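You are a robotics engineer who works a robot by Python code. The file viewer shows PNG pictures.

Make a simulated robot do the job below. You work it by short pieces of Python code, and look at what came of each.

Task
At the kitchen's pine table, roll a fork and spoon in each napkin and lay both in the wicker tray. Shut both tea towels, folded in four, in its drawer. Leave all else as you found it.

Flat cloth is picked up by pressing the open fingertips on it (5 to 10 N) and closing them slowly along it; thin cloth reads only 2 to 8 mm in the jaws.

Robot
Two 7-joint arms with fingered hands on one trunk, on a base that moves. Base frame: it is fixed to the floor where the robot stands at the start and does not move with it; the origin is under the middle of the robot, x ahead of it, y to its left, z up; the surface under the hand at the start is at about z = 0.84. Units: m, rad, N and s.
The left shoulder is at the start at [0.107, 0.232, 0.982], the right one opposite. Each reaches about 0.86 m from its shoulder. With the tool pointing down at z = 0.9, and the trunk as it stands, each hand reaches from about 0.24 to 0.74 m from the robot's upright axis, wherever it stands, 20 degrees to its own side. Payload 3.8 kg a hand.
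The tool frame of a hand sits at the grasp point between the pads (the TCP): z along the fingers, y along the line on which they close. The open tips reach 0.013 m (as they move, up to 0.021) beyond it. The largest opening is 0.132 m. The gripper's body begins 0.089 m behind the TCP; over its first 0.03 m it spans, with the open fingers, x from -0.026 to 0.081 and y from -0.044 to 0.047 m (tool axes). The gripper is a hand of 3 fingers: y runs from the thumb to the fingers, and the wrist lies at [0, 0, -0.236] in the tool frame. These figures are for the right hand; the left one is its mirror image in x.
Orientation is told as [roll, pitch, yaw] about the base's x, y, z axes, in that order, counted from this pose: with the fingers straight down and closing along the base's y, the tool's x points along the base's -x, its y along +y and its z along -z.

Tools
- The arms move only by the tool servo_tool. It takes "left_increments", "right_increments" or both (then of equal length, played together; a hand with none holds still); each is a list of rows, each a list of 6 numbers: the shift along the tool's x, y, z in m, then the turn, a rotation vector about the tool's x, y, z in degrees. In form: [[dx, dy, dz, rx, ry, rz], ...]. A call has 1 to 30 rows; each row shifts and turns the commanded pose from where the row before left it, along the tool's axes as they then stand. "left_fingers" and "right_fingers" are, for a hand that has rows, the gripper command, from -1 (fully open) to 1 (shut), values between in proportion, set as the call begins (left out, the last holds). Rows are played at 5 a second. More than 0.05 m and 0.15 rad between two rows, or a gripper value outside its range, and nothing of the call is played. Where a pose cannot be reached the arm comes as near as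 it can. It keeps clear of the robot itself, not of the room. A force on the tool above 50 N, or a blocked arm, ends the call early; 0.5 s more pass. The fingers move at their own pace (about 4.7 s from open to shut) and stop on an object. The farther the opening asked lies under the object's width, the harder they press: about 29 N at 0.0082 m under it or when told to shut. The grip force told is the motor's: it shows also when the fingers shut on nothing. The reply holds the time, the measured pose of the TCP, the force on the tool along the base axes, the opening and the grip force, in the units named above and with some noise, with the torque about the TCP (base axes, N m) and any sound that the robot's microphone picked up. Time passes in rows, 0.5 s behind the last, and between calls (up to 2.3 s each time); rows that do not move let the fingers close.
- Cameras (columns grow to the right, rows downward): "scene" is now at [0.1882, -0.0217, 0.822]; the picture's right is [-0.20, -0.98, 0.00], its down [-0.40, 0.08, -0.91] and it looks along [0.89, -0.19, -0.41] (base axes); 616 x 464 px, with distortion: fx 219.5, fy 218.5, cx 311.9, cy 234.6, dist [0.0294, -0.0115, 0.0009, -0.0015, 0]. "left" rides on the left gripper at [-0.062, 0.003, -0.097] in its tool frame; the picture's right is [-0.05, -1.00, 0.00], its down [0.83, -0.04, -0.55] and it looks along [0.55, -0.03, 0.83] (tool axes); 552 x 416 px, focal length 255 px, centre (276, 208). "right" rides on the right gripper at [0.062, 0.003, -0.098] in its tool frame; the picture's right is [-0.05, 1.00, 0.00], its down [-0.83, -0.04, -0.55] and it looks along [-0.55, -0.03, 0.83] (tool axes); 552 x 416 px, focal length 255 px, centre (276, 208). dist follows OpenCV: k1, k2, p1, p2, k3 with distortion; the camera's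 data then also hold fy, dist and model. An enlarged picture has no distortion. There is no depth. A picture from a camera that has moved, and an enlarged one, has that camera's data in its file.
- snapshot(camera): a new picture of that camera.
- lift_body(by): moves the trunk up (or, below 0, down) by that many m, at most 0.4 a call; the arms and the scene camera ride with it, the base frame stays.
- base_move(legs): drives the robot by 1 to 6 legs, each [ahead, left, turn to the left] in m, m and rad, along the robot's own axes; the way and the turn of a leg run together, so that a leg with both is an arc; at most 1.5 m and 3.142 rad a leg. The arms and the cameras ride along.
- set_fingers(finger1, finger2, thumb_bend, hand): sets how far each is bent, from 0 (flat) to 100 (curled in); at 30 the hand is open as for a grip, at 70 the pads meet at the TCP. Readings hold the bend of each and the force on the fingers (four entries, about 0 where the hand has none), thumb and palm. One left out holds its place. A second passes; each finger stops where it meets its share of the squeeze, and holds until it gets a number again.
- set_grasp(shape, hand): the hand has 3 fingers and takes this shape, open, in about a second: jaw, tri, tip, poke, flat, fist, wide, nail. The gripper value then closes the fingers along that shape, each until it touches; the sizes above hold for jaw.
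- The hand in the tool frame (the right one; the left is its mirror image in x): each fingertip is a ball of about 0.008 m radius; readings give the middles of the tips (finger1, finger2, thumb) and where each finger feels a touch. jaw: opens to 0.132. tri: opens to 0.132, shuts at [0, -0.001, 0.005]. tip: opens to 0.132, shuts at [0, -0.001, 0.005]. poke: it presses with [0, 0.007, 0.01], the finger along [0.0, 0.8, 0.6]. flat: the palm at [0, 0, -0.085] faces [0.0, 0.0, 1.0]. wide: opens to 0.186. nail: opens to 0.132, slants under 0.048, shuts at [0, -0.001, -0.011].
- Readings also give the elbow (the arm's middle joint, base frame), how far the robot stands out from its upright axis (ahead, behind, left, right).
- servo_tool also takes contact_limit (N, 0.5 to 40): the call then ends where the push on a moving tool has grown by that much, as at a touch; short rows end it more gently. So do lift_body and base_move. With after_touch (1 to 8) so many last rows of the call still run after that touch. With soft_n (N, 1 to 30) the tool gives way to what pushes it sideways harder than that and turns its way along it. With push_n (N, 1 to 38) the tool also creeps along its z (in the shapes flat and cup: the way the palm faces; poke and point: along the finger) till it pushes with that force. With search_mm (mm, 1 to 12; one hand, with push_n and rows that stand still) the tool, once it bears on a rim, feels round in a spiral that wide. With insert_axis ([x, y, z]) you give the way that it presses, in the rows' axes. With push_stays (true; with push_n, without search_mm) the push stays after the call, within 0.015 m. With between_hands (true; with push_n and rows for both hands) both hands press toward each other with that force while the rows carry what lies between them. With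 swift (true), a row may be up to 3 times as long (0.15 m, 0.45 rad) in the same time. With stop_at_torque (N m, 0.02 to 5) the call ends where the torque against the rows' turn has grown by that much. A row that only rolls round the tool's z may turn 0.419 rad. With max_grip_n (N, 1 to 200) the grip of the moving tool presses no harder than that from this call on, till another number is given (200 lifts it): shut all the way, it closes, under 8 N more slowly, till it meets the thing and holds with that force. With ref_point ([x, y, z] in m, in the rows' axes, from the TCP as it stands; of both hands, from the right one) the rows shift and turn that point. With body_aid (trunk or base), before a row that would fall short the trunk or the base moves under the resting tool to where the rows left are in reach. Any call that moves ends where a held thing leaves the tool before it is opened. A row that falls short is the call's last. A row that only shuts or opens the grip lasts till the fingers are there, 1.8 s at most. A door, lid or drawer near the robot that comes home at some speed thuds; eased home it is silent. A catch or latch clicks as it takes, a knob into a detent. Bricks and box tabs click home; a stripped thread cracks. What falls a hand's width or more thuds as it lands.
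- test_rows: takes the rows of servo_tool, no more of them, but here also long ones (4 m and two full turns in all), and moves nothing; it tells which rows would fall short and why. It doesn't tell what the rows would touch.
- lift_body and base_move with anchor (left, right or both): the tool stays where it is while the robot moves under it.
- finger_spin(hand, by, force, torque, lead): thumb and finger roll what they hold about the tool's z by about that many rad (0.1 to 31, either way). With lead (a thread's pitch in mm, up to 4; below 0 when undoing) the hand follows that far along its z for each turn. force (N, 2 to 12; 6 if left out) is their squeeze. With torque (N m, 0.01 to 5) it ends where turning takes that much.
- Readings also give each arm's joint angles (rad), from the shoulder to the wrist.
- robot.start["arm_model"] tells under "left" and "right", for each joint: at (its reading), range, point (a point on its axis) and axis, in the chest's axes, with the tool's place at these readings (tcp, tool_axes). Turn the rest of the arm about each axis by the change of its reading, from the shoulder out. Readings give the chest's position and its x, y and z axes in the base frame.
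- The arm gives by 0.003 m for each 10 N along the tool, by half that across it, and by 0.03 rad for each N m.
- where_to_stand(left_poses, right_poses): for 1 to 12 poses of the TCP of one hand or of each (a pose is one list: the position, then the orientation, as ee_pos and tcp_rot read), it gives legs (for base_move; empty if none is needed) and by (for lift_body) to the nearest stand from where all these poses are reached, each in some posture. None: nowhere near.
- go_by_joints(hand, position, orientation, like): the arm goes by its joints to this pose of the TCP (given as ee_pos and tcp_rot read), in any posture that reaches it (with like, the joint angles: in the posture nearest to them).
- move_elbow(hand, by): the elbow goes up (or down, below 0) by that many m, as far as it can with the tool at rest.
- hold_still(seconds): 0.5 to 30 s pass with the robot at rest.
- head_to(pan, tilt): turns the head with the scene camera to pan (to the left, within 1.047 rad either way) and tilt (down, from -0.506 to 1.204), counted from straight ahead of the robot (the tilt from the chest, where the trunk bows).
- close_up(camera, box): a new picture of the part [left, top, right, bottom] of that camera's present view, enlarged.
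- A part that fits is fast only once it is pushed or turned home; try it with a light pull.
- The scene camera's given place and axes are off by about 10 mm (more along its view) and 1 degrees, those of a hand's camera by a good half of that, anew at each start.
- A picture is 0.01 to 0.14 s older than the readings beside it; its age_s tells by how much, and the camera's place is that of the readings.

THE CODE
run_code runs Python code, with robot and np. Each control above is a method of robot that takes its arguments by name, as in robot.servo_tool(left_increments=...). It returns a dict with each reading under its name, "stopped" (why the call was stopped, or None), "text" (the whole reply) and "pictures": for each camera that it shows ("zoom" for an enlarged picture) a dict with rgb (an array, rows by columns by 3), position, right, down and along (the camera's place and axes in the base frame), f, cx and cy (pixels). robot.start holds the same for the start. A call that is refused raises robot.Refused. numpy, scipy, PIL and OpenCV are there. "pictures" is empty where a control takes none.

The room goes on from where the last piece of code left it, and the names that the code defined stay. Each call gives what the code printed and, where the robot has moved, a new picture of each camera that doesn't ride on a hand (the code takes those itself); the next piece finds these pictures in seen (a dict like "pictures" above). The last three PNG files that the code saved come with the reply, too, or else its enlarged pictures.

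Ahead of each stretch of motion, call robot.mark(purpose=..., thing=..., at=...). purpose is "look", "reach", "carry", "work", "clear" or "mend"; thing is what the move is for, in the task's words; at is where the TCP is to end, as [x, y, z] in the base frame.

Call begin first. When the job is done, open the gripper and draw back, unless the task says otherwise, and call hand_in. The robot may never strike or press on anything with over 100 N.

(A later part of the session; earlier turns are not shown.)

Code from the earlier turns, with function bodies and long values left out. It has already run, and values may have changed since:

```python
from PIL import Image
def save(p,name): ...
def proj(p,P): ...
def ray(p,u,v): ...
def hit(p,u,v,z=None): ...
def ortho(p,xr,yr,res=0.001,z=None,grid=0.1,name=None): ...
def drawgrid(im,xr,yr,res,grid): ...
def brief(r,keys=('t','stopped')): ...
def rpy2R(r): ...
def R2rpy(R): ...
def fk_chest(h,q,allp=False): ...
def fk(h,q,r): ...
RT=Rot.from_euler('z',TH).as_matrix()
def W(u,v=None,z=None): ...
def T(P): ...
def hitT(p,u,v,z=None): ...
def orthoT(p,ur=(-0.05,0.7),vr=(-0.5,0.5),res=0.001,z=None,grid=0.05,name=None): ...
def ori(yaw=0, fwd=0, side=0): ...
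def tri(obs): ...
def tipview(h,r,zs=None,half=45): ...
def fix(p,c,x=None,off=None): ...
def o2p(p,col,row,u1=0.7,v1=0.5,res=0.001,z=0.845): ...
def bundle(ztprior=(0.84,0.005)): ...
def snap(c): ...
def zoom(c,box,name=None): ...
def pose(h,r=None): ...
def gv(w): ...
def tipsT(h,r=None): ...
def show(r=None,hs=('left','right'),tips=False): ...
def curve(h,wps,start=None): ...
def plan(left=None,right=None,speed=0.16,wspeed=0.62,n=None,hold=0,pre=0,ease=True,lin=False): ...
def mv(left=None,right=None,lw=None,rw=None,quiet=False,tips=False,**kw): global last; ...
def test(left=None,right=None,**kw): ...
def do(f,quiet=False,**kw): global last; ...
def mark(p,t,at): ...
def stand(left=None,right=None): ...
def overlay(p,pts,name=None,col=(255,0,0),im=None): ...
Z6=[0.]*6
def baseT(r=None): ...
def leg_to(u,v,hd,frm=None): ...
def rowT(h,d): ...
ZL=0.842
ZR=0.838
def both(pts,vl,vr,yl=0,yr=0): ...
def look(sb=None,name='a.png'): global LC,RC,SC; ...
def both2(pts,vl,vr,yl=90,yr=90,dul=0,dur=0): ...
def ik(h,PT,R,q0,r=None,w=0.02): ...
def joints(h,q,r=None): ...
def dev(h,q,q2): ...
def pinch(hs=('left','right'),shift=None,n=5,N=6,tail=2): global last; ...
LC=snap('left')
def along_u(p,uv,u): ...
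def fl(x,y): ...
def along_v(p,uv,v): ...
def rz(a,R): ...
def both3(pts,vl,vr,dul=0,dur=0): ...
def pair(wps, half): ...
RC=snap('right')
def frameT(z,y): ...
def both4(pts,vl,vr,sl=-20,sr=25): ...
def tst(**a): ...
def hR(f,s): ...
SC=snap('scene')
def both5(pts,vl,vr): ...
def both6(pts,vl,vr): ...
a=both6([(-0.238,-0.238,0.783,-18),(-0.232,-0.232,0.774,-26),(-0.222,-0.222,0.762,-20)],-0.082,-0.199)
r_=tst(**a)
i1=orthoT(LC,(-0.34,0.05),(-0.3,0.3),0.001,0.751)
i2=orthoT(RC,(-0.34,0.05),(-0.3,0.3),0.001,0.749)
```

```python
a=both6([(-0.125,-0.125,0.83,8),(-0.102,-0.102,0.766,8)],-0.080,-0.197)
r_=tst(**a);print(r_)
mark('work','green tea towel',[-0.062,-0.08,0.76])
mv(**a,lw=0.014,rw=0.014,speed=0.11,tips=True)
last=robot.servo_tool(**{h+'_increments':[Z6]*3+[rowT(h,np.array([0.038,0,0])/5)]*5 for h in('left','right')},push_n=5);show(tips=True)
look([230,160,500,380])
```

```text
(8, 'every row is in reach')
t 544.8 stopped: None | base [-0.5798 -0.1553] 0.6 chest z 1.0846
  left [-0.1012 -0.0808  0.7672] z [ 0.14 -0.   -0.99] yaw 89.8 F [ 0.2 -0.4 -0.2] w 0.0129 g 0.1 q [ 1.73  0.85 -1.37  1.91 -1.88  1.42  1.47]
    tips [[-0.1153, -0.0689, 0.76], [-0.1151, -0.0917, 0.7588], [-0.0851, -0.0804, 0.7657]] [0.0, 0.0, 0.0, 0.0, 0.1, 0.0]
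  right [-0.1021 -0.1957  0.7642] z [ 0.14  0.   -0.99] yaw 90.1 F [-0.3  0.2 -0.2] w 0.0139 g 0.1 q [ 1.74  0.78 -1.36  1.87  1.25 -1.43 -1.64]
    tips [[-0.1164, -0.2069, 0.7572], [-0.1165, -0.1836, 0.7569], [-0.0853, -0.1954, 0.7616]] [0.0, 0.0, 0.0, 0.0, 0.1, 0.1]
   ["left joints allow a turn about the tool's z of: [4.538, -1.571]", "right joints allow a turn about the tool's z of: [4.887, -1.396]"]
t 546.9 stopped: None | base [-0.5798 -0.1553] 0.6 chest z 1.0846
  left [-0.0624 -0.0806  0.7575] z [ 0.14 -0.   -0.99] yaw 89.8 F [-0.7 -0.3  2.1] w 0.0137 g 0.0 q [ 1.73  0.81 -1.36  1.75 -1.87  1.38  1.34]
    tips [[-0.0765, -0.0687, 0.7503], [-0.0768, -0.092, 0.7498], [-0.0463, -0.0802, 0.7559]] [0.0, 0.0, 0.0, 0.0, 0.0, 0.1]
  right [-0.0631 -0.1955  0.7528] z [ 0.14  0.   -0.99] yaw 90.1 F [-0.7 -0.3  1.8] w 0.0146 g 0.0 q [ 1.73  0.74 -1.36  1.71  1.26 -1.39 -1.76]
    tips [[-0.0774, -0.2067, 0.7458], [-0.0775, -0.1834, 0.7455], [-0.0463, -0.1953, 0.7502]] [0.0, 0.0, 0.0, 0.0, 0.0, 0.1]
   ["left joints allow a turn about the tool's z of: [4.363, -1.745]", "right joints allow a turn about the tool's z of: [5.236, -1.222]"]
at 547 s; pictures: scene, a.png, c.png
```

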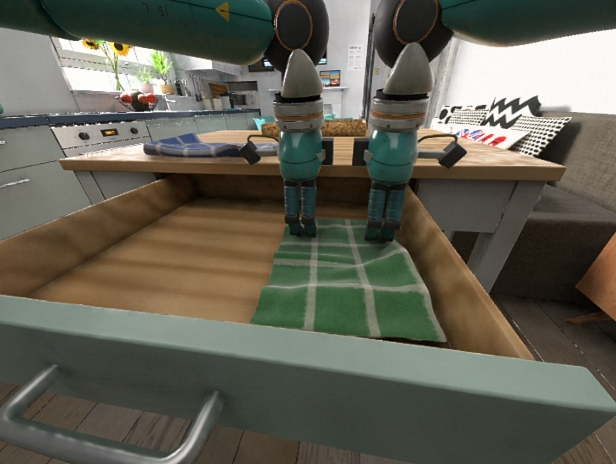

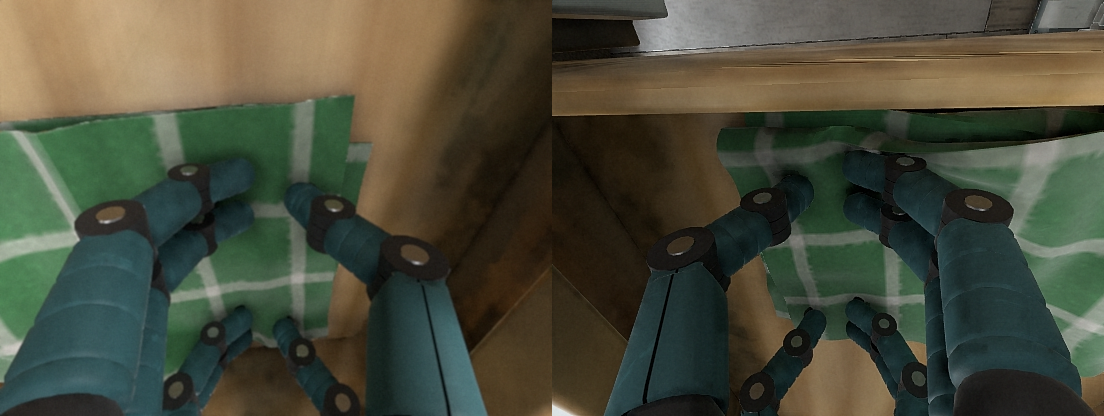

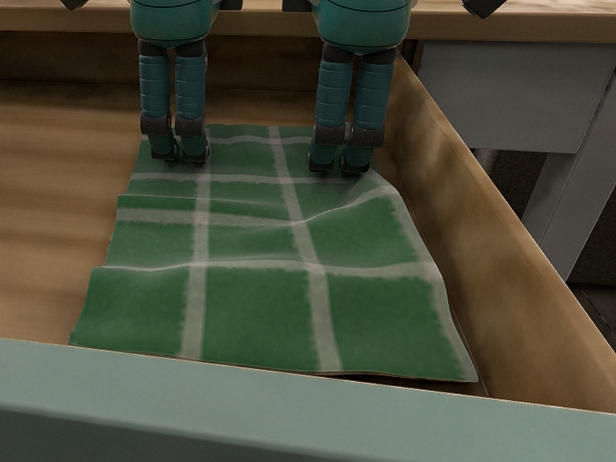

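```python
a=dict(left=[([-0.068,-0.079,0.80],ori(90,8)),([-0.07,-0.06,0.88],ori(90,6)),([-0.01,-0.035,0.925],ori(90,3))],right=[([-0.069,-0.196,0.797],ori(90,8)),([-0.07,-0.205,0.877],ori(90,6)),([-0.01,-0.212,0.921],ori(90,3))])
r_=tst(**a);print(r_)
mark('reach','blue tea towel',[0.07,0.245,0.865])
mv(left=a['left'][:1],right=a['right'][:1],n=2,quiet=True)
mv(left=a['left'][1:],right=a['right'][1:],lw=0.05,rw=0.05,speed=0.14)
do('base_move',legs=[leg_to(-0.578,0.12,0)])
look([150,90,400,220])
i1=orthoT(LC,(-0.05,0.3),(-0.05,0.4),0.0008,0.852);i2=orthoT(RC,(-0.05,0.3),(-0.05,0.4),0.0008,0.848)
Image.fromarray(np.hstack([i1,i2])).save('b.png')
```

```text
(9, 'every row is in reach')
t 549.9 stopped: None | base [-0.5798 -0.1553] 0.6 chest z 1.0842
  left [-0.0102 -0.0356  0.9247] z [ 0.05 -0.   -1.  ] yaw 89.9 F [ 0.7 -0.1 -0.4] w 0.049 g 0.0 q [ 1.95  0.91 -1.18  1.51 -1.54  1.66  1.04]
  right [-0.01   -0.2121  0.9207] z [ 0.04  0.   -1.  ] yaw 90.0 F [-0.4  0.3 -0.3] w 0.05 g 0.1 q [ 1.98  0.78 -1.2   1.44  1.59 -1.67 -2.04]
   ["left joints allow a turn about the tool's z of: [4.014, -1.92]", "right joints allow a turn about the tool's z of: [5.061, -0.873]"]
t 552.9 stopped: None | base [-0.5767  0.1184] -0.3 chest z 1.0842
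  left [-0.0066  0.23    0.9248] z [ 0.06 -0.   -1.  ] yaw 89.4 F [ 0.7 -0.1 -0.1] w 0.049 g 0.0 q [ 1.95  0.91 -1.18  1.52 -1.54  1.66  1.04]
  right [-0.008   0.0531  0.9206] z [ 0.05 -0.   -1.  ] yaw 89.4 F [-0.4 -0.1 -0.5] w 0.05 g 0.0 q [ 1.98  0.78 -1.2   1.44  1.59 -1.67 -2.03]
at 553 s; pictures: scene, a.png, c.png, b.png
```

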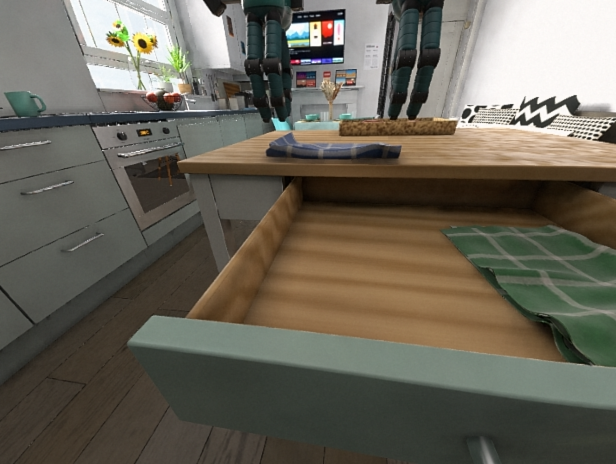

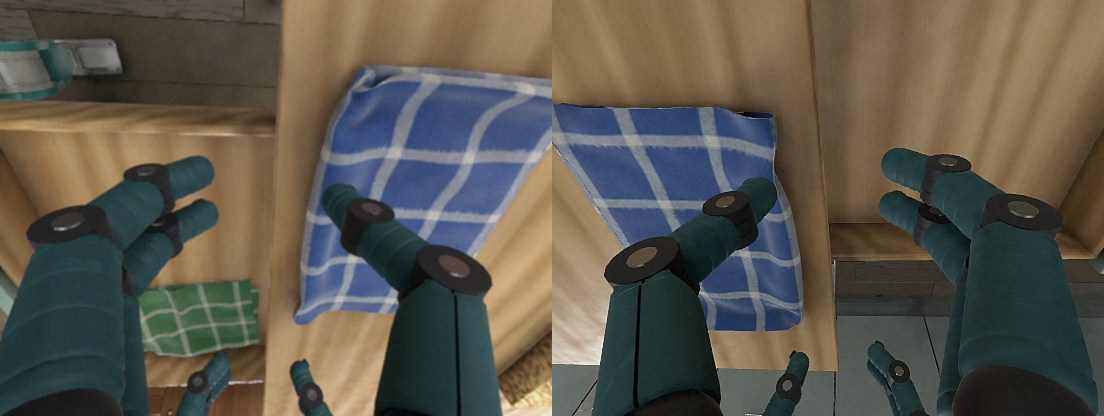

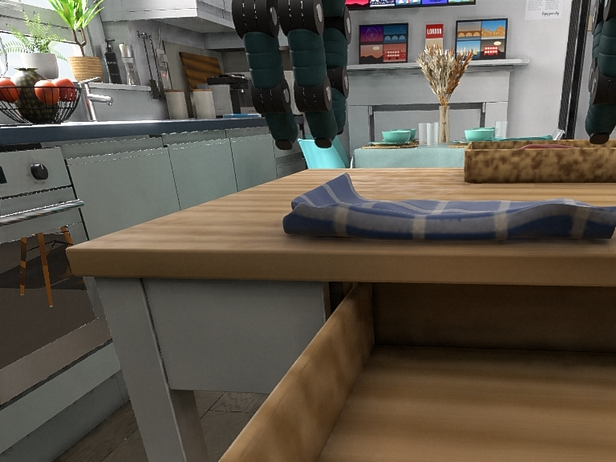

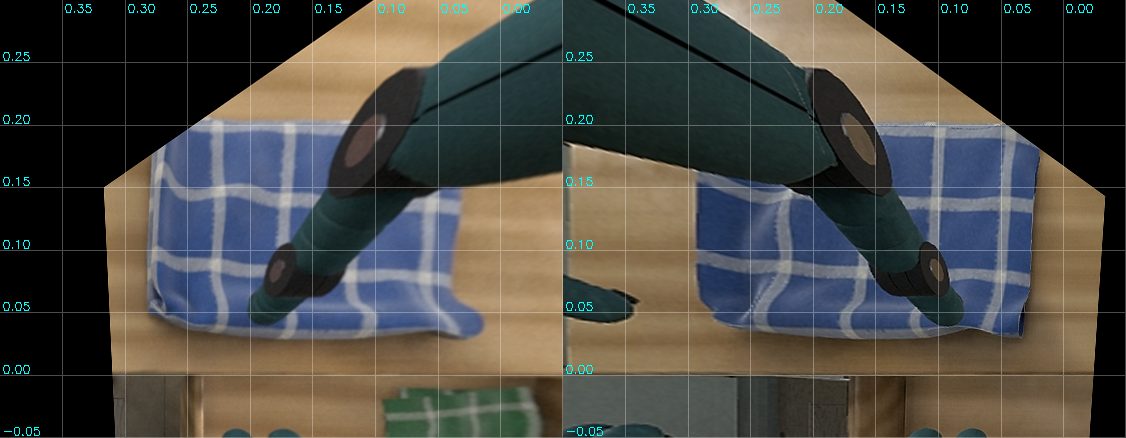

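```python
a=dict(left=[([0.066,0.240,ZL+0.055],ori(90,0)),([0.080,0.242,ZL+0.021],ori(90,0))],right=[([0.064,0.067,ZR+0.055],ori(90,0)),([0.078,0.070,ZR+0.021],ori(90,0))])
r_=tst(**a);print(r_)
if 'every row' in r_[1]:
    mv(**a,speed=0.1,tips=True)
    look()
```

```text
(6, 'every row is in reach')
t 554.9 stopped: None | base [-0.5767  0.1185] -0.3 chest z 1.0842
  left [0.0798 0.2425 0.863 ] z [-0.  0. -1.] yaw 90.0 F [ 0.1 -0.2  0.3] w 0.0492 g 0.1 q [ 1.93  0.67 -1.24  0.92 -1.6   1.6   0.67]
    tips [[0.0473, 0.2559, 0.8565], [0.0466, 0.2309, 0.859], [0.114, 0.2426, 0.859]] [0.1, 0.1, 0.0, 0.1, 0.0, 0.0]
  right [0.0782 0.0709 0.8593] z [ 0.   -0.01 -1.  ] yaw 89.9 F [-0.4 -0.1 -0.2] w 0.05 g 0.1 q [ 1.98  0.46 -1.24  0.74  1.51 -1.6  -2.44]
    tips [[0.0449, 0.0584, 0.8546], [0.0454, 0.0834, 0.8533], [0.1125, 0.0706, 0.8557]] [0.0, 0.0, 0.1, 0.1, 0.0, 0.0]
   ["left joints allow a turn about the tool's z of: [3.665, -2.269]", "right joints allow a turn about the tool's z of: [5.411, -0.524]"]
at 555 s; pictures: scene, a.png
```

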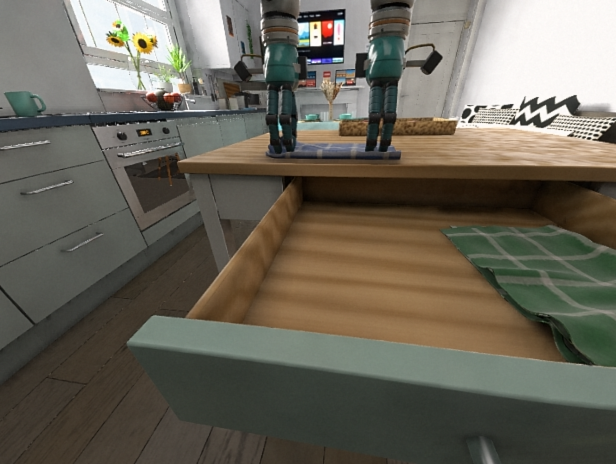

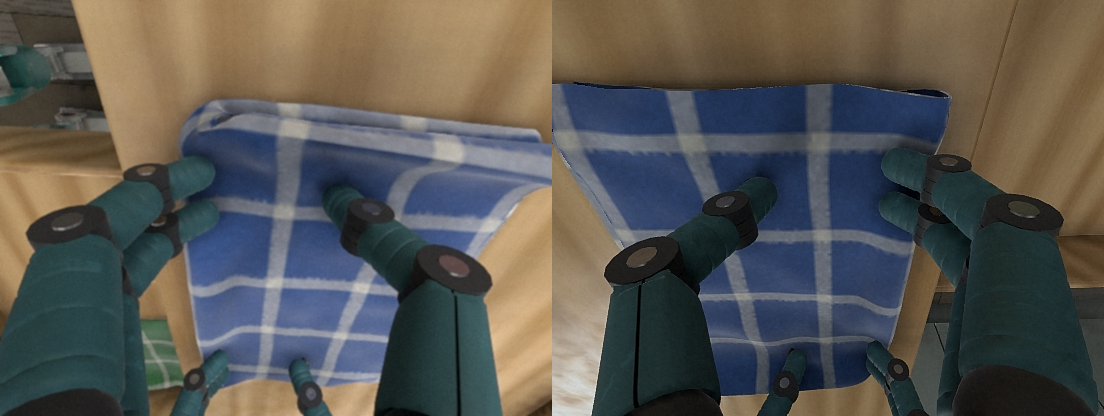

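```python
pinch(n=8,N=8)
PL,_=pose('left');PR,_=pose('right')
if last['left_width']>0.002 and last['right_width']>0.002:
    a=both5([(0.082,0,0.90,0),(0.07,-0.005,0.975,0),(0.02,-0.03,0.998,0),(-0.05,-0.058,0.975,-3),(-0.066,-0.062,0.90,-5)],0.2425,0.0705)
    r_=tst(**a);print(r_)
    if 'every row' in r_[1]:
        mark('carry','blue tea towel',[-0.215,0.18,0.76])
        mv(**a,speed=0.11)
look([200,100,500,330])
```

```text
t 555.9 stopped: None | base [-0.5766  0.1186] -0.3 chest z 1.0845
  left [0.0792 0.2417 0.8587] z [-0.  0. -1.] yaw 90.0 F [ 1.2 -1.   6.8] w 0.049 g 0.1 q [ 1.92  0.66 -1.25  0.92 -1.6   1.59  0.67]
    tips [[0.0462, 0.2542, 0.8536], [0.0472, 0.2297, 0.8531], [0.1134, 0.2419, 0.8547]] [0.1, 0.0, 0.1, 0.0, 0.0, 0.1]
  right [0.0773 0.0706 0.8554] z [ 0. -0. -1.] yaw 89.8 F [0.6 0.3 8.7] w 0.05 g 0.0 q [ 1.97  0.45 -1.23  0.73  1.51 -1.6  -2.44]
    tips [[0.045, 0.0592, 0.8498], [0.0459, 0.0831, 0.8504], [0.1116, 0.0702, 0.8517]] [0.0, 0.0, 0.0, 0.0, 0.1, 0.0]
   ["left joints allow a turn about the tool's z of: [3.665, -2.269]", "right joints allow a turn about the tool's z of: [5.411, -0.524]"]
t 561.1 stopped: None | base [-0.5767  0.1185] -0.3 chest z 1.0844
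  left [0.0794 0.2414 0.8575] z [ 0. -0. -1.] yaw 89.8 F [-0.2 -1.4  8. ] w 0.0103 g 28.8 q [ 1.92  0.66 -1.25  0.92 -1.6   1.59  0.67]
    tips [[0.0665, 0.2536, 0.853], [0.0694, 0.2291, 0.8535], [0.0864, 0.2407, 0.8557]] [0.0, 0.0, 0.1, 0.0, 0.0, 0.0]
  right [0.0772 0.0721 0.854 ] z [ 0.  0. -1.] yaw 90.0 F [-1.6  0.7  8.1] w 0.007 g 28.7 q [ 1.97  0.45 -1.23  0.73  1.51 -1.59 -2.44]
    tips [[0.0591, 0.0599, 0.8511], [0.0633, 0.0845, 0.8498], [0.074, 0.0718, 0.8535]] [0.0, 0.0, 0.1, 0.1, 0.0, 0.0]
   ["left joints allow a turn about the tool's z of: [3.665, -2.269]", "right joints allow a turn about the tool's z of: [5.411, -0.524]"]
(13, 'every row is in reach')
t 565.2 stopped: None | base [-0.5767  0.1185] -0.3 chest z 1.0846
  left [-0.0659  0.1802  0.8979] z [-0.09  0.   -1.  ] yaw 89.9 F [ 0.5 -3.4 -1. ] w 0.0097 g 28.9 q [ 1.97  0.82 -1.25  1.58 -1.42  1.65  1.2 ]
  right [-0.0648  0.0083  0.895 ] z [-0.09 -0.01 -1.  ] yaw 90.0 F [-0.3  3.3  0. ] w 0.0061 g 29.6 q [ 1.89  0.92 -1.19  1.64  1.69 -1.69 -2.  ]
   ["left joints allow a turn about the tool's z of: [4.189, -1.745]", "right joints allow a turn about the tool's z of: [5.061, -0.873]"]
at 566 s; pictures: scene, a.png, c.png
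```

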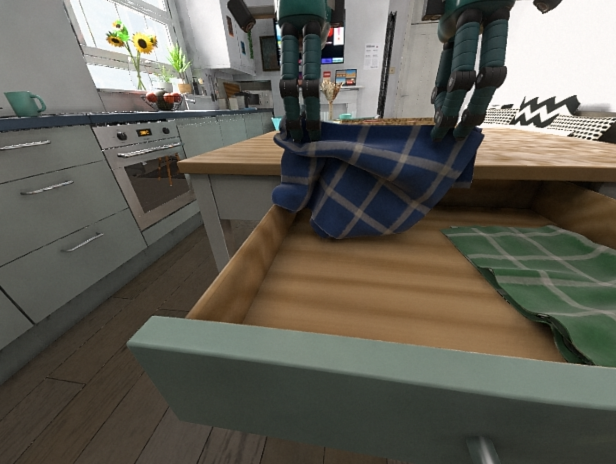

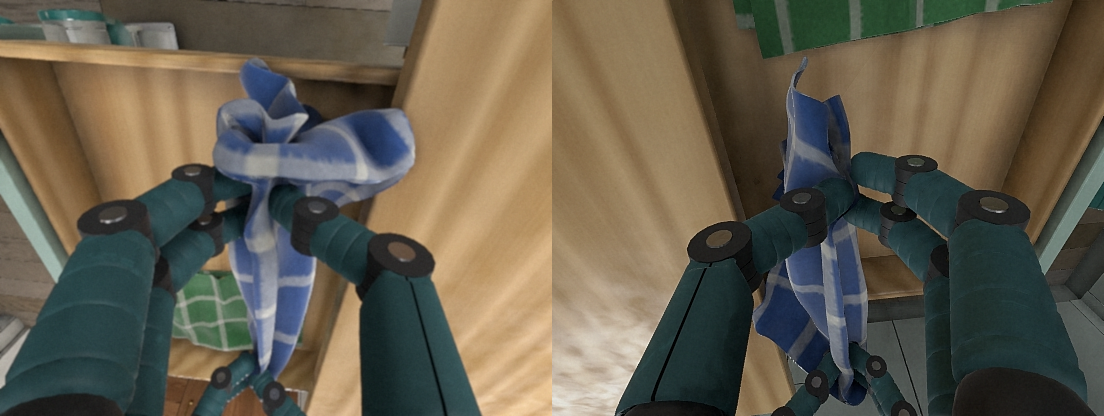

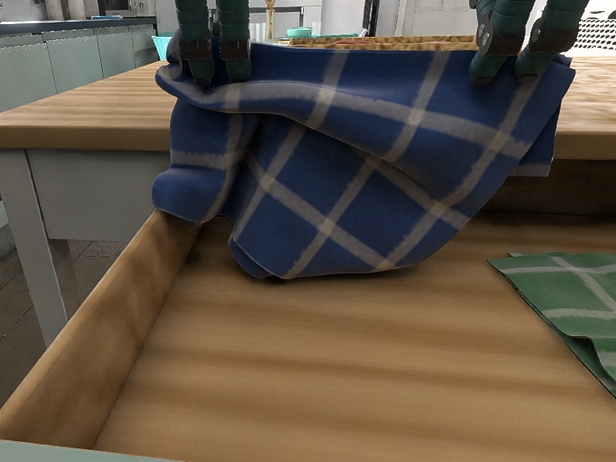

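```python
zoom('left',[170,30,450,240],'a.png');zoom('right',[150,40,400,230],'b.png');zoom('right',[130,190,430,416],'c.png');
show(tips=True)
```

```text
t 565.2 stopped: None | base [-0.5767  0.1185] -0.3 chest z 1.0846
  left [-0.0659  0.1802  0.8979] z [-0.09  0.   -1.  ] yaw 89.9 F [ 0.5 -3.4 -1. ] w 0.0097 g 28.9 q [ 1.97  0.82 -1.25  1.58 -1.42  1.65  1.2 ]
    tips [[-0.0784, 0.1925, 0.8947], [-0.0762, 0.1679, 0.8948], [-0.0592, 0.1795, 0.8955]] [0.1, 0.0, 0.0, 0.0, 0.0, 0.1]
  right [-0.0648  0.0083  0.895 ] z [-0.09 -0.01 -1.  ] yaw 90.0 F [-0.3  3.3  0. ] w 0.0061 g 29.6 q [ 1.89  0.92 -1.19  1.64  1.69 -1.69 -2.  ]
    tips [[-0.0822, -0.0033, 0.8935], [-0.079, 0.0207, 0.892], [-0.0681, 0.008, 0.8948]] [0.1, 0.0, 0.0, 0.0, 0.0, 0.1]
   ["left joints allow a turn about the tool's z of: [4.189, -1.745]", "right joints allow a turn about the tool's z of: [5.061, -0.873]"]
at 566 s; pictures: a.png, b.png, c.png
```

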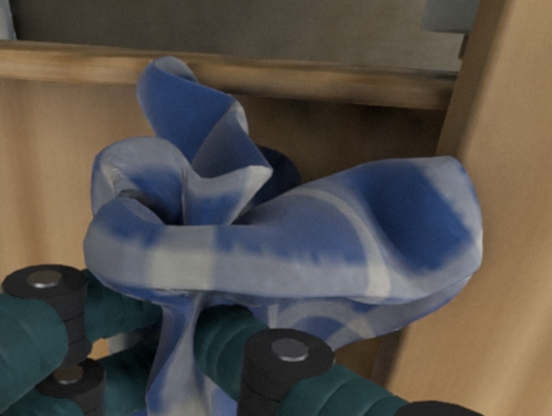

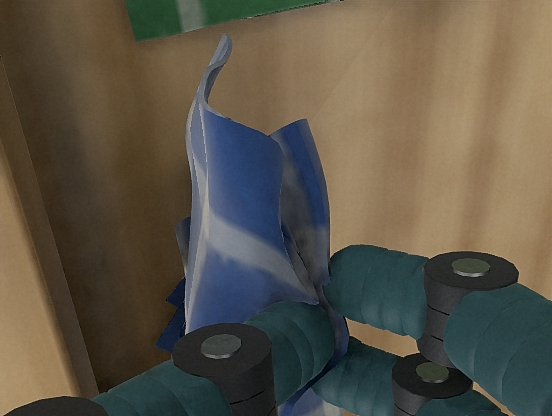

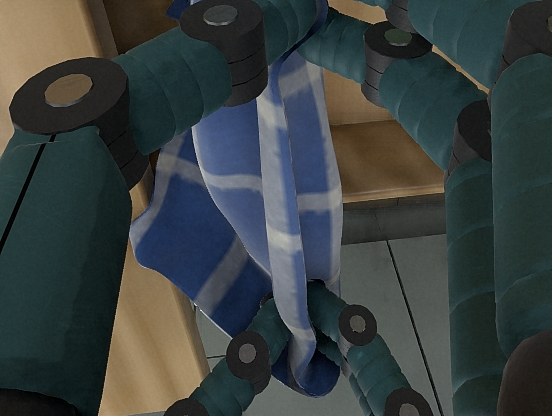

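```python
zoom('scene',[255,110,405,250],'a.png');zoom('scene',[370,105,510,225],'b.png');zoom('left',[170,200,400,400],'c.png');
```

```text
at 566 s; pictures: a.png, b.png, c.png
```

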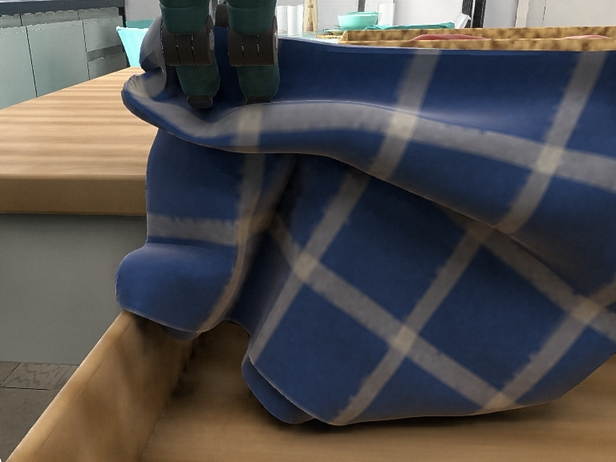

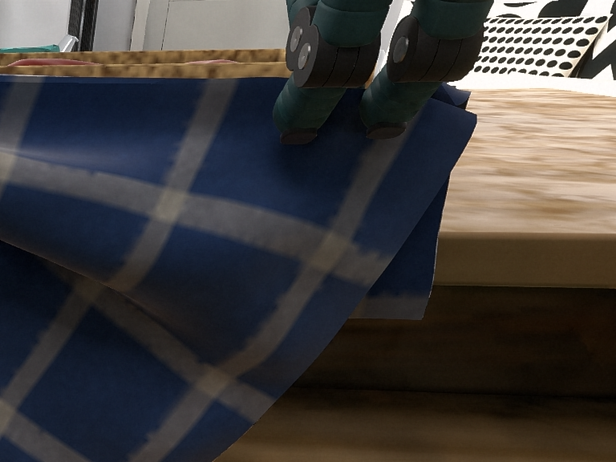

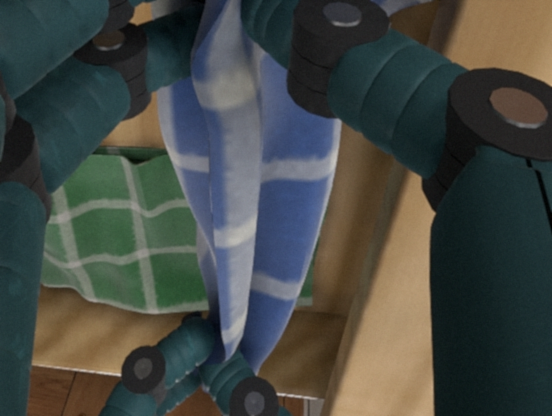

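```python
def roll(O,ang,sl,f,d=0.167):
    O=np.array(O,float)
    return (O,ori(90,f,sl)),(O+d*np.array([0,-np.cos(np.radians(ang)),-np.sin(np.radians(ang))])+[0,0,-0.003],ori(90,f,ang))
for sl,f in ((10,10),(20,10),(30,10),(20,20),(30,20),(40,25)):
    ws=[roll([-0.09,0.17,0.97],0,0,0),roll([-0.09,0.15,1.04],28,sl/2,f/2),roll([-0.08,0.14,1.07],58,sl,f)]
    print(sl,f,tst(left=[w[0] for w in ws],right=[w[1] for w in ws]))
    for i,h in enumerate(('left','right')):
        q=last[h+'_joint angles']
        for w in ws: q,e1,e2=ik(h,*w[i],q)
        print('    ',h,np.round(q,2),round(e1,4),joints(h,q)[1:3].round(3).tolist())
```

```text
10 10 (13, 'every row is in reach')
     left [ 2.35  0.7  -1.23  1.52 -1.4   1.91  1.33] 0.0 [[-0.196, 0.38, 1.227], [-0.121, 0.1, 1.299]]
     right [ 1.25  1.28 -0.75  2.03  1.93 -0.72 -2.27] 0.0 [[-0.308, -0.378, 1.03], [-0.121, -0.146, 1.049]]
20 10 (13, 'every row is in reach')
     left [ 2.46  0.61 -1.39  1.43 -1.36  1.96  1.28] 0.0 [[-0.205, 0.345, 1.249], [-0.121, 0.06, 1.289]]
     right [ 1.25  1.28 -0.75  2.03  1.93 -0.72 -2.27] 0.0 [[-0.308, -0.378, 1.03], [-0.121, -0.146, 1.049]]
30 10 (13, 'every row is in reach')
     left [ 2.58  0.51 -1.61  1.34 -1.28  1.96  1.21] 0.0 [[-0.222, 0.305, 1.273], [-0.121, 0.024, 1.272]]
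     right [ 1.25  1.28 -0.75  2.03  1.93 -0.72 -2.27] 0.0 [[-0.308, -0.378, 1.03], [-0.121, -0.146, 1.049]]
20 20 (14, 'every row is in reach')
     left [ 2.42  0.65 -1.32  1.61 -1.52  1.96  1.37] 0.0 [[-0.201, 0.358, 1.242], [-0.161, 0.064, 1.279]]
     right [ 1.28  1.37 -0.85  2.19  1.56 -0.51 -1.9 ] 0.0 [[-0.32, -0.39, 1.05], [-0.161, -0.137, 1.043]]
30 20 (14, 'every row is in reach')
     left [ 2.54  0.56 -1.51  1.53 -1.45  1.96  1.3 ] 0.0 [[-0.216, 0.323, 1.267], [-0.161, 0.029, 1.262]]
     right [ 1.28  1.37 -0.85  2.19  1.56 -0.51 -1.9 ] 0.0 [[-0.32, -0.39, 1.05], [-0.161, -0.137, 1.043]]
40 25 (14, 'every row is in reach')
     left [ 2.63  0.48 -1.66  1.54 -1.47  1.96  1.27] 0.0 [[-0.23, 0.293, 1.282], [-0.18, 0.002, 1.234]]
     right [ 1.19  1.34 -0.76  2.25  1.27 -0.54 -1.66] 0.0 [[-0.326, -0.391, 1.033], [-0.18, -0.13, 1.039]]
at 566 s; pictures: scene
```

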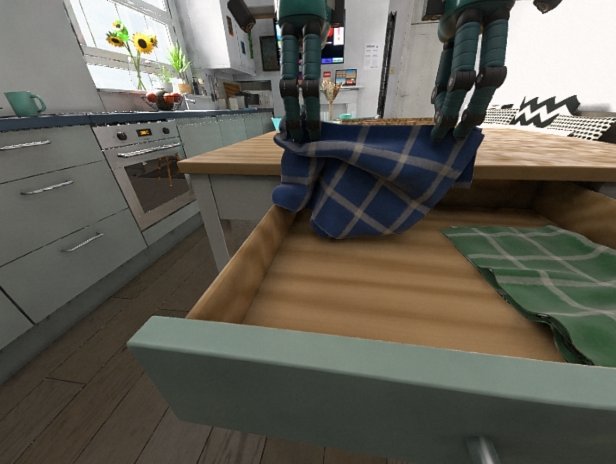

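```python
ws=[roll([-0.10,0.165,0.97],4,2,0),roll([-0.11,0.15,1.04],30,20,5),roll([-0.11,0.145,1.065],58,40,10)]
a=dict(left=[w[0] for w in ws],right=[w[1] for w in ws])
r_=tst(**a);print(r_)
if 'every row' in r_[1]:
    mark('mend','blue tea towel',ws[-1][0][0])
    mv(**a,speed=0.11,wspeed=0.5)
    do('head_to',pan=0.0,tilt=0.0,quiet=True)
    look([180,80,460,360])
```

```text
(13, 'every row is in reach')
t 569.2 stopped: None | base [-0.5767  0.1185] -0.3 chest z 1.0834
  left [-0.1088  0.1461  1.065 ] z [ 0.17  0.64 -0.75] yaw 84.0 F [ 0.2 -0.7 -2.7] w 0.0095 g 29.2 q [ 2.72  0.42 -1.82  1.39 -1.14  1.94  1.22]
  right [-0.1108  0.0558  0.9204] z [ 0.17  0.84 -0.52] yaw 81.7 F [-0.5 -0.1  1.6] w 0.0051 g 28.8 q [ 1.27  1.36 -0.83  2.15  1.91 -0.62 -2.21]
   ["left joints allow a turn about the tool's z of: [4.189, -1.92]", "right joints allow a turn about the tool's z of: [5.934, -0.873]"]
at 571 s; pictures: scene, a.png, c.png
```

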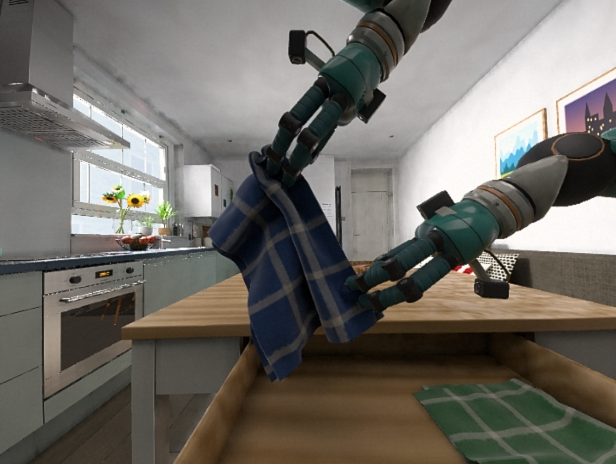

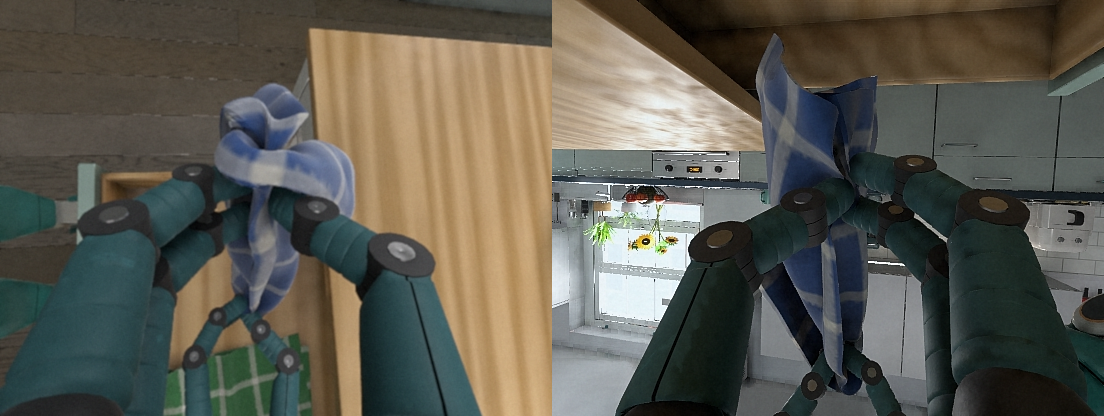

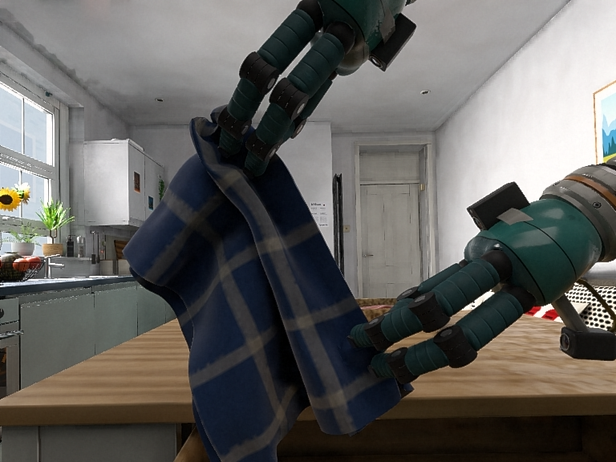

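```python
Z1=zoom('scene',[200,220,420,390],'a.png');Z2=zoom('right',[170,15,390,185],'b.png');Z3=zoom('left',[180,70,400,330],'c.png');
print(tri([(SC,272,381),(RC,226,35)]))
print(tri([(SC,345,342),(RC,324,77)]))
```

```text
(array([-0.0352,  0.1789,  0.7644]), [array([-0.5, -2.2]), array([ 1.1, -3.3])])
(array([-0.1287,  0.0773,  0.8605]), [array([1.2, 2.8]), array([-2.8,  5.8])])
at 571 s; pictures: a.png, b.png, c.png
```

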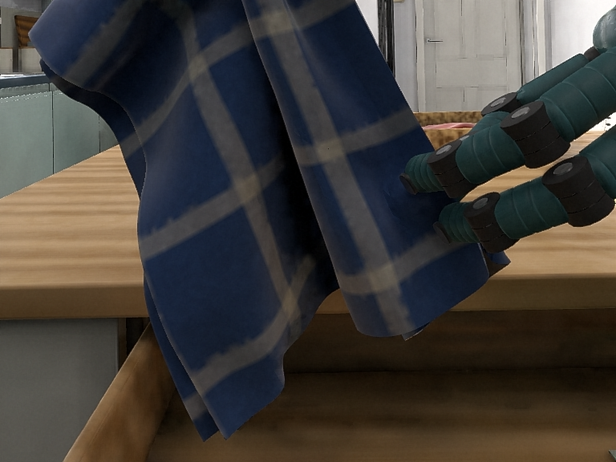

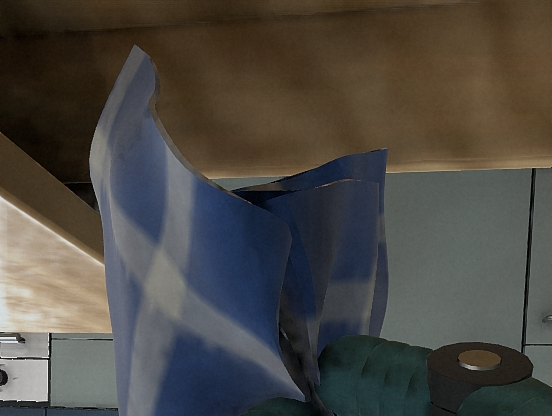

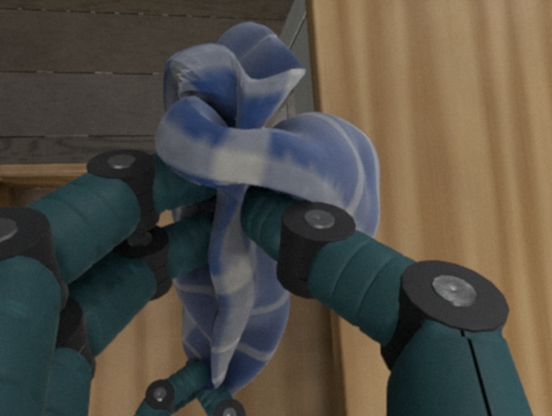

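```python
print('bottom corner',tri([(Z1,207,441),(Z2,387,150)]),tri([(Z1,226,438),(Z2,380,181)]))
print('top corner',tri([(Z1,410,338),(Z2,137,45)]))
print('top ridge end',tri([(Z1,510,262),(Z2,290,240)]))
print('spine end',tri([(Z1,362,334),(Z2,380,181)]),tri([(Z1,362,334),(Z2,387,150)]))
print(T(Z2['position']))
zoom('right',[180,140,380,416],'b.png');zoom('scene',[195,130,345,280],'a.png');zoom('scene',[290,260,410,360],'c.png');
```

```text
bottom corner (array([-0.1302,  0.1591,  0.8203]), [array([0.8, 2.9]), array([-1.6,  3.1])]) (array([-0.1309,  0.1527,  0.828 ]), [array([ -3. , -12.2]), array([  7.1, -13.1])])
top corner (array([-0.0775,  0.0679,  0.8371]), [array([-0.5, -1.2]), array([ 0.9, -2.9])])
top ridge end (array([-0.1179,  0.0309,  0.8898]), [array([-1.3, -3.5]), array([ 4. , -9.6])])
spine end (array([-0.128 ,  0.094 ,  0.8598]), [array([3. , 8.1]), array([-6.4, 13.4])]) (array([-0.128 ,  0.0926,  0.8565]), [array([ 6.7, 16. ]), array([-13. ,  27.9])])
[-0.1308 -0.0614  0.9215]
at 571 s; pictures: b.png, a.png, c.png
```

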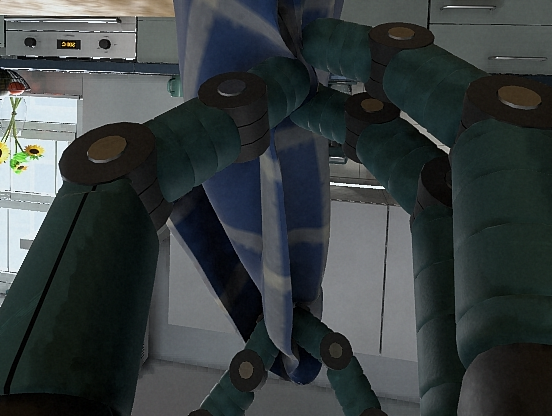

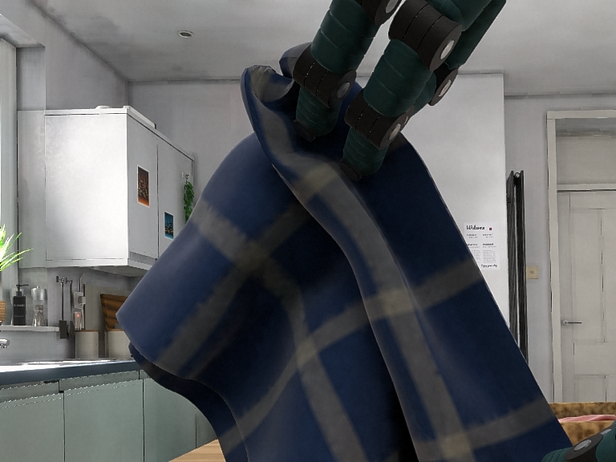

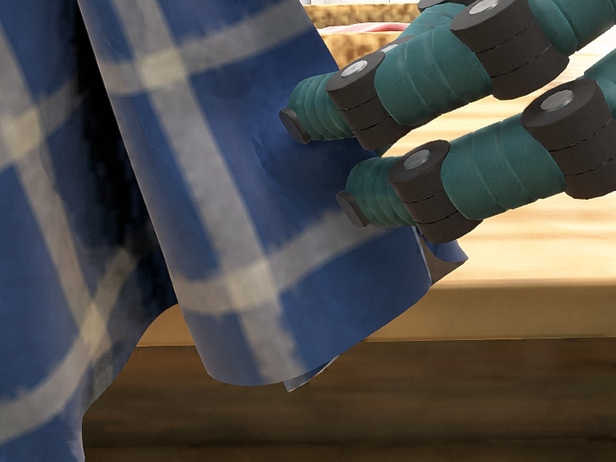

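```python
P,R_=pose('right');zt=(RT.T@R_)[:,2]
mv(right=[P+[0,0.012,-0.006]],rw=0.066,n=9,ease=False,hold=2,tips=True)
look([180,130,420,400])
zoom('right',[130,10,430,416],'b.png');
```

```text
t 572.9 stopped: None | base [-0.5767  0.1185] -0.3 chest z 1.0834
  right [-0.1109  0.0673  0.9126] z [ 0.17  0.84 -0.52] yaw 81.6 F [-0.6 -0.8 -0.3] w 0.0657 g 0.1 q [ 1.29  1.33 -0.86  2.15  1.84 -0.6  -2.16]
    tips [[-0.1503, 0.0708, 0.8957], [-0.1502, 0.0839, 0.9159], [-0.0693, 0.0641, 0.9145]] [0.1, 0.1, 0.0, 0.0, 0.0, 0.0]
   ["right joints allow a turn about the tool's z of: [5.934, -0.873]"]
at 574 s; pictures: scene, a.png, c.png, b.png
```

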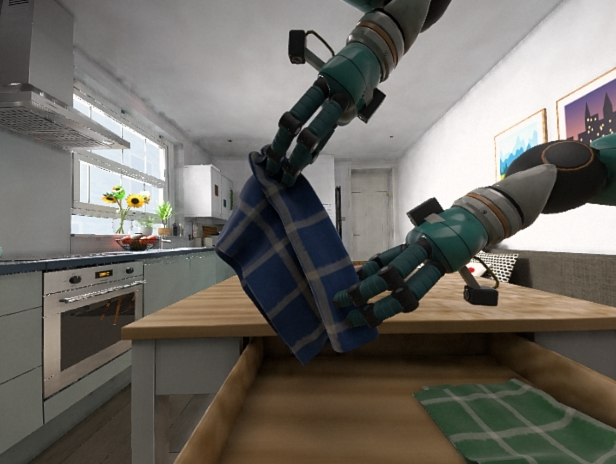

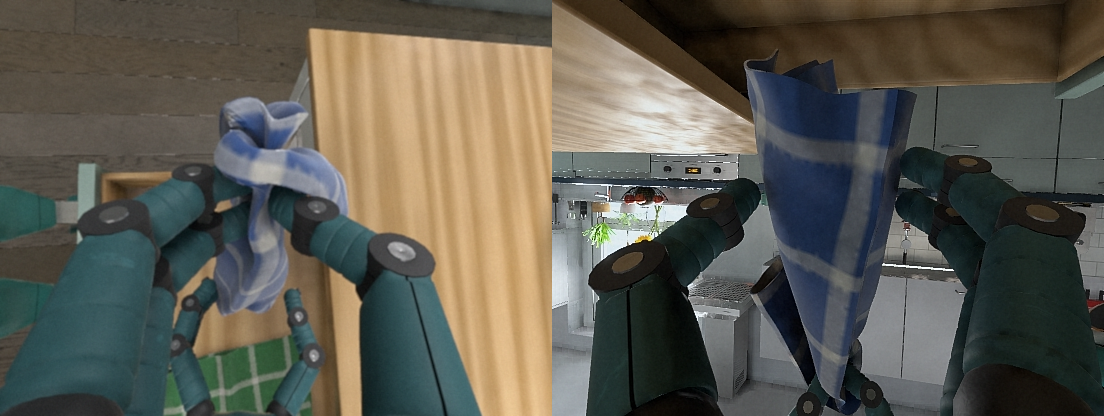

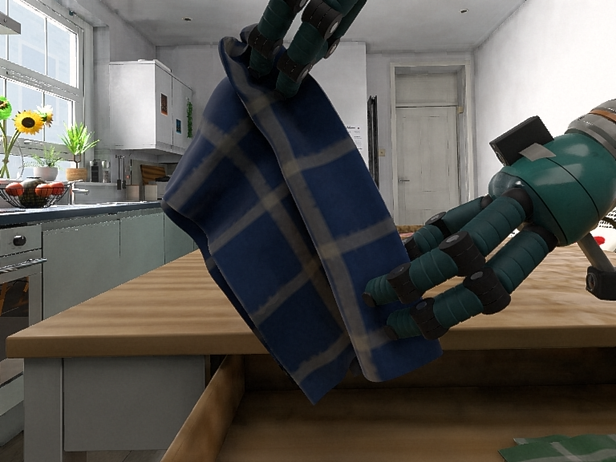

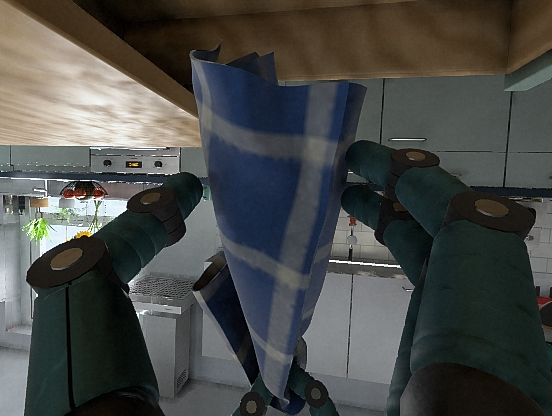

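```python
Z1=zoom('scene',[265,275,405,380],'a.png');Z2=zoom('right',[180,25,380,175],'b.png');Z3=zoom('left',[160,220,340,355],'c.png');
```

```text
at 574 s; pictures: a.png, b.png, c.png
```

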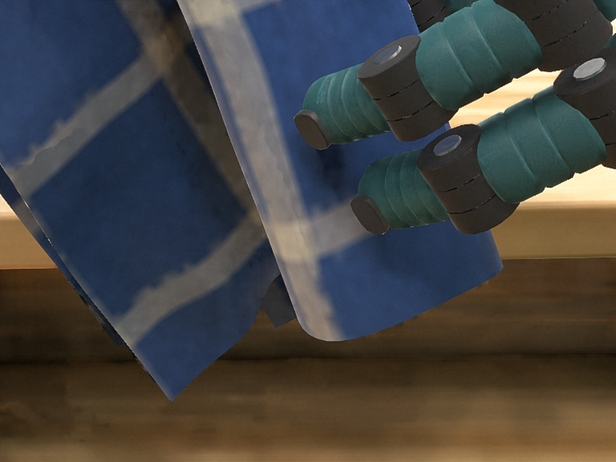

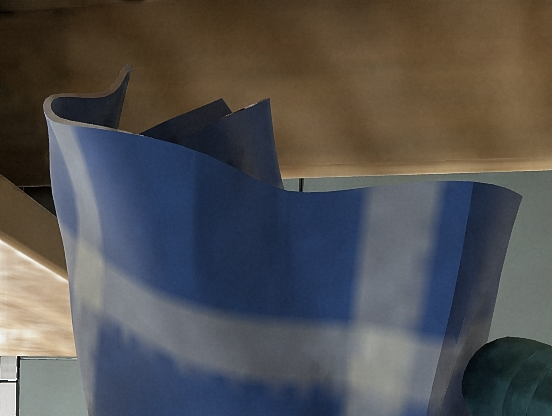

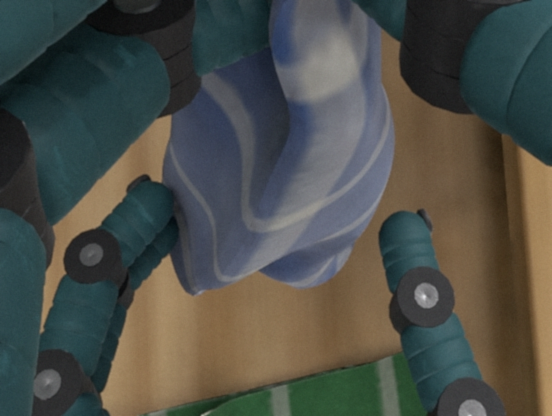

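```python
print('bottom corner',tri([(Z1,172,400),(Z2,270,98)]))
print('top corner',tri([(Z1,275,327),(Z2,129,66)]))
print('spine end',tri([(Z1,325,340),(Z2,521,196)]))
print('near lobe',tri([(Z1,502,272),(Z2,521,196)]),tri([(Z1,502,272),(Z2,470,183),(Z3,195,292)]))
print('far lobe',tri([(Z2,48,100),(Z3,315,286)]))
show(tips=True)
```

```text
bottom corner (array([-0.098 ,  0.1264,  0.82  ]), [array([-0.3, -1.1]), array([ 0.5, -1.2])])
top corner (array([-0.0733,  0.0951,  0.8282]), [array([-0.8, -2.3]), array([ 1.1, -3.3])])
spine end (array([-0.1518,  0.0874,  0.8627]), [array([3.6, 8.3]), array([-6.1,  9.8])])
near lobe (array([-0.1461,  0.0454,  0.8772]), [array([-0.2, -0.4]), array([ 0.4, -0.7])]) (array([-0.1399,  0.0447,  0.875 ]), [array([-4.9, -2.7]), array([ 3.5, -6.2]), array([-0.3,  2.3])])
far lobe (array([-0.0902,  0.0379,  0.8664]), [array([38.9, -1.8]), array([12. ,  4.2])])
t 572.9 stopped: None | base [-0.5767  0.1185] -0.3 chest z 1.0834
  left [-0.1088  0.1461  1.065 ] z [ 0.17  0.63 -0.75] yaw 84.0 F [ 0.1  0.1 -0.7] w 0.0095 g 29.0 q [ 2.71  0.42 -1.82  1.39 -1.14  1.94  1.22]
    tips [[-0.1206, 0.1581, 1.0687], [-0.1179, 0.1403, 1.0528], [-0.1017, 0.146, 1.0641]] [0.0, 0.0, 0.0, 0.0, 0.0, 0.0]
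  right [-0.1109  0.0673  0.9126] z [ 0.17  0.84 -0.52] yaw 81.6 F [-0.6 -0.8 -0.3] w 0.0657 g 0.1 q [ 1.29  1.33 -0.86  2.15  1.84 -0.6  -2.16]
    tips [[-0.1503, 0.0708, 0.8957], [-0.1502, 0.0839, 0.9159], [-0.0693, 0.0641, 0.9145]] [0.1, 0.1, 0.0, 0.0, 0.0, 0.0]
   ["right joints allow a turn about the tool's z of: [5.934, -0.873]"]
at 574 s; pictures: none, as the robot has not moved
```

```python
P,R_=pose('right')
mv(right=[P+[-0.001,0.011,-0.006]],n=2,quiet=True)
last=robot.servo_tool(right_increments=[Z6]*13,right_fingers=1,max_grip_n=200);show(tips=True)
look()
Z1=zoom('scene',[225,235,405,380],'c.png');Z2=zoom('right',[170,15,390,235],'b.png')
```

```text
t 580.5 stopped: None | base [-0.5767  0.1185] -0.3 chest z 1.0834
  left [-0.1088  0.1461  1.065 ] z [ 0.17  0.63 -0.75] yaw 84.0 F [ 0.4  0.2 -0.9] w 0.0095 g 28.9 q [ 2.71  0.42 -1.82  1.39 -1.14  1.94  1.22]
    tips [[-0.1206, 0.1581, 1.0687], [-0.1179, 0.1403, 1.0528], [-0.1017, 0.146, 1.0641]] [0.0, 0.1, 0.1, 0.1, 0.0, 0.0]
  right [-0.1119  0.0786  0.9069] z [ 0.17  0.83 -0.52] yaw 81.5 F [-0.8 -0.6 -0.1] w 0.0 g 29.2 q [ 1.31  1.3  -0.9   2.15  1.77 -0.59 -2.1 ]
    tips [[-0.118, 0.0785, 0.893], [-0.117, 0.0912, 0.9134], [-0.0997, 0.0804, 0.9058]] [0.0, 0.0, 0.0, 0.0, 0.1, 0.0]
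   ["right joints allow a turn about the tool's z of: [5.934, -0.873]"]
at 581 s; pictures: scene, a.png, c.png, b.png
```

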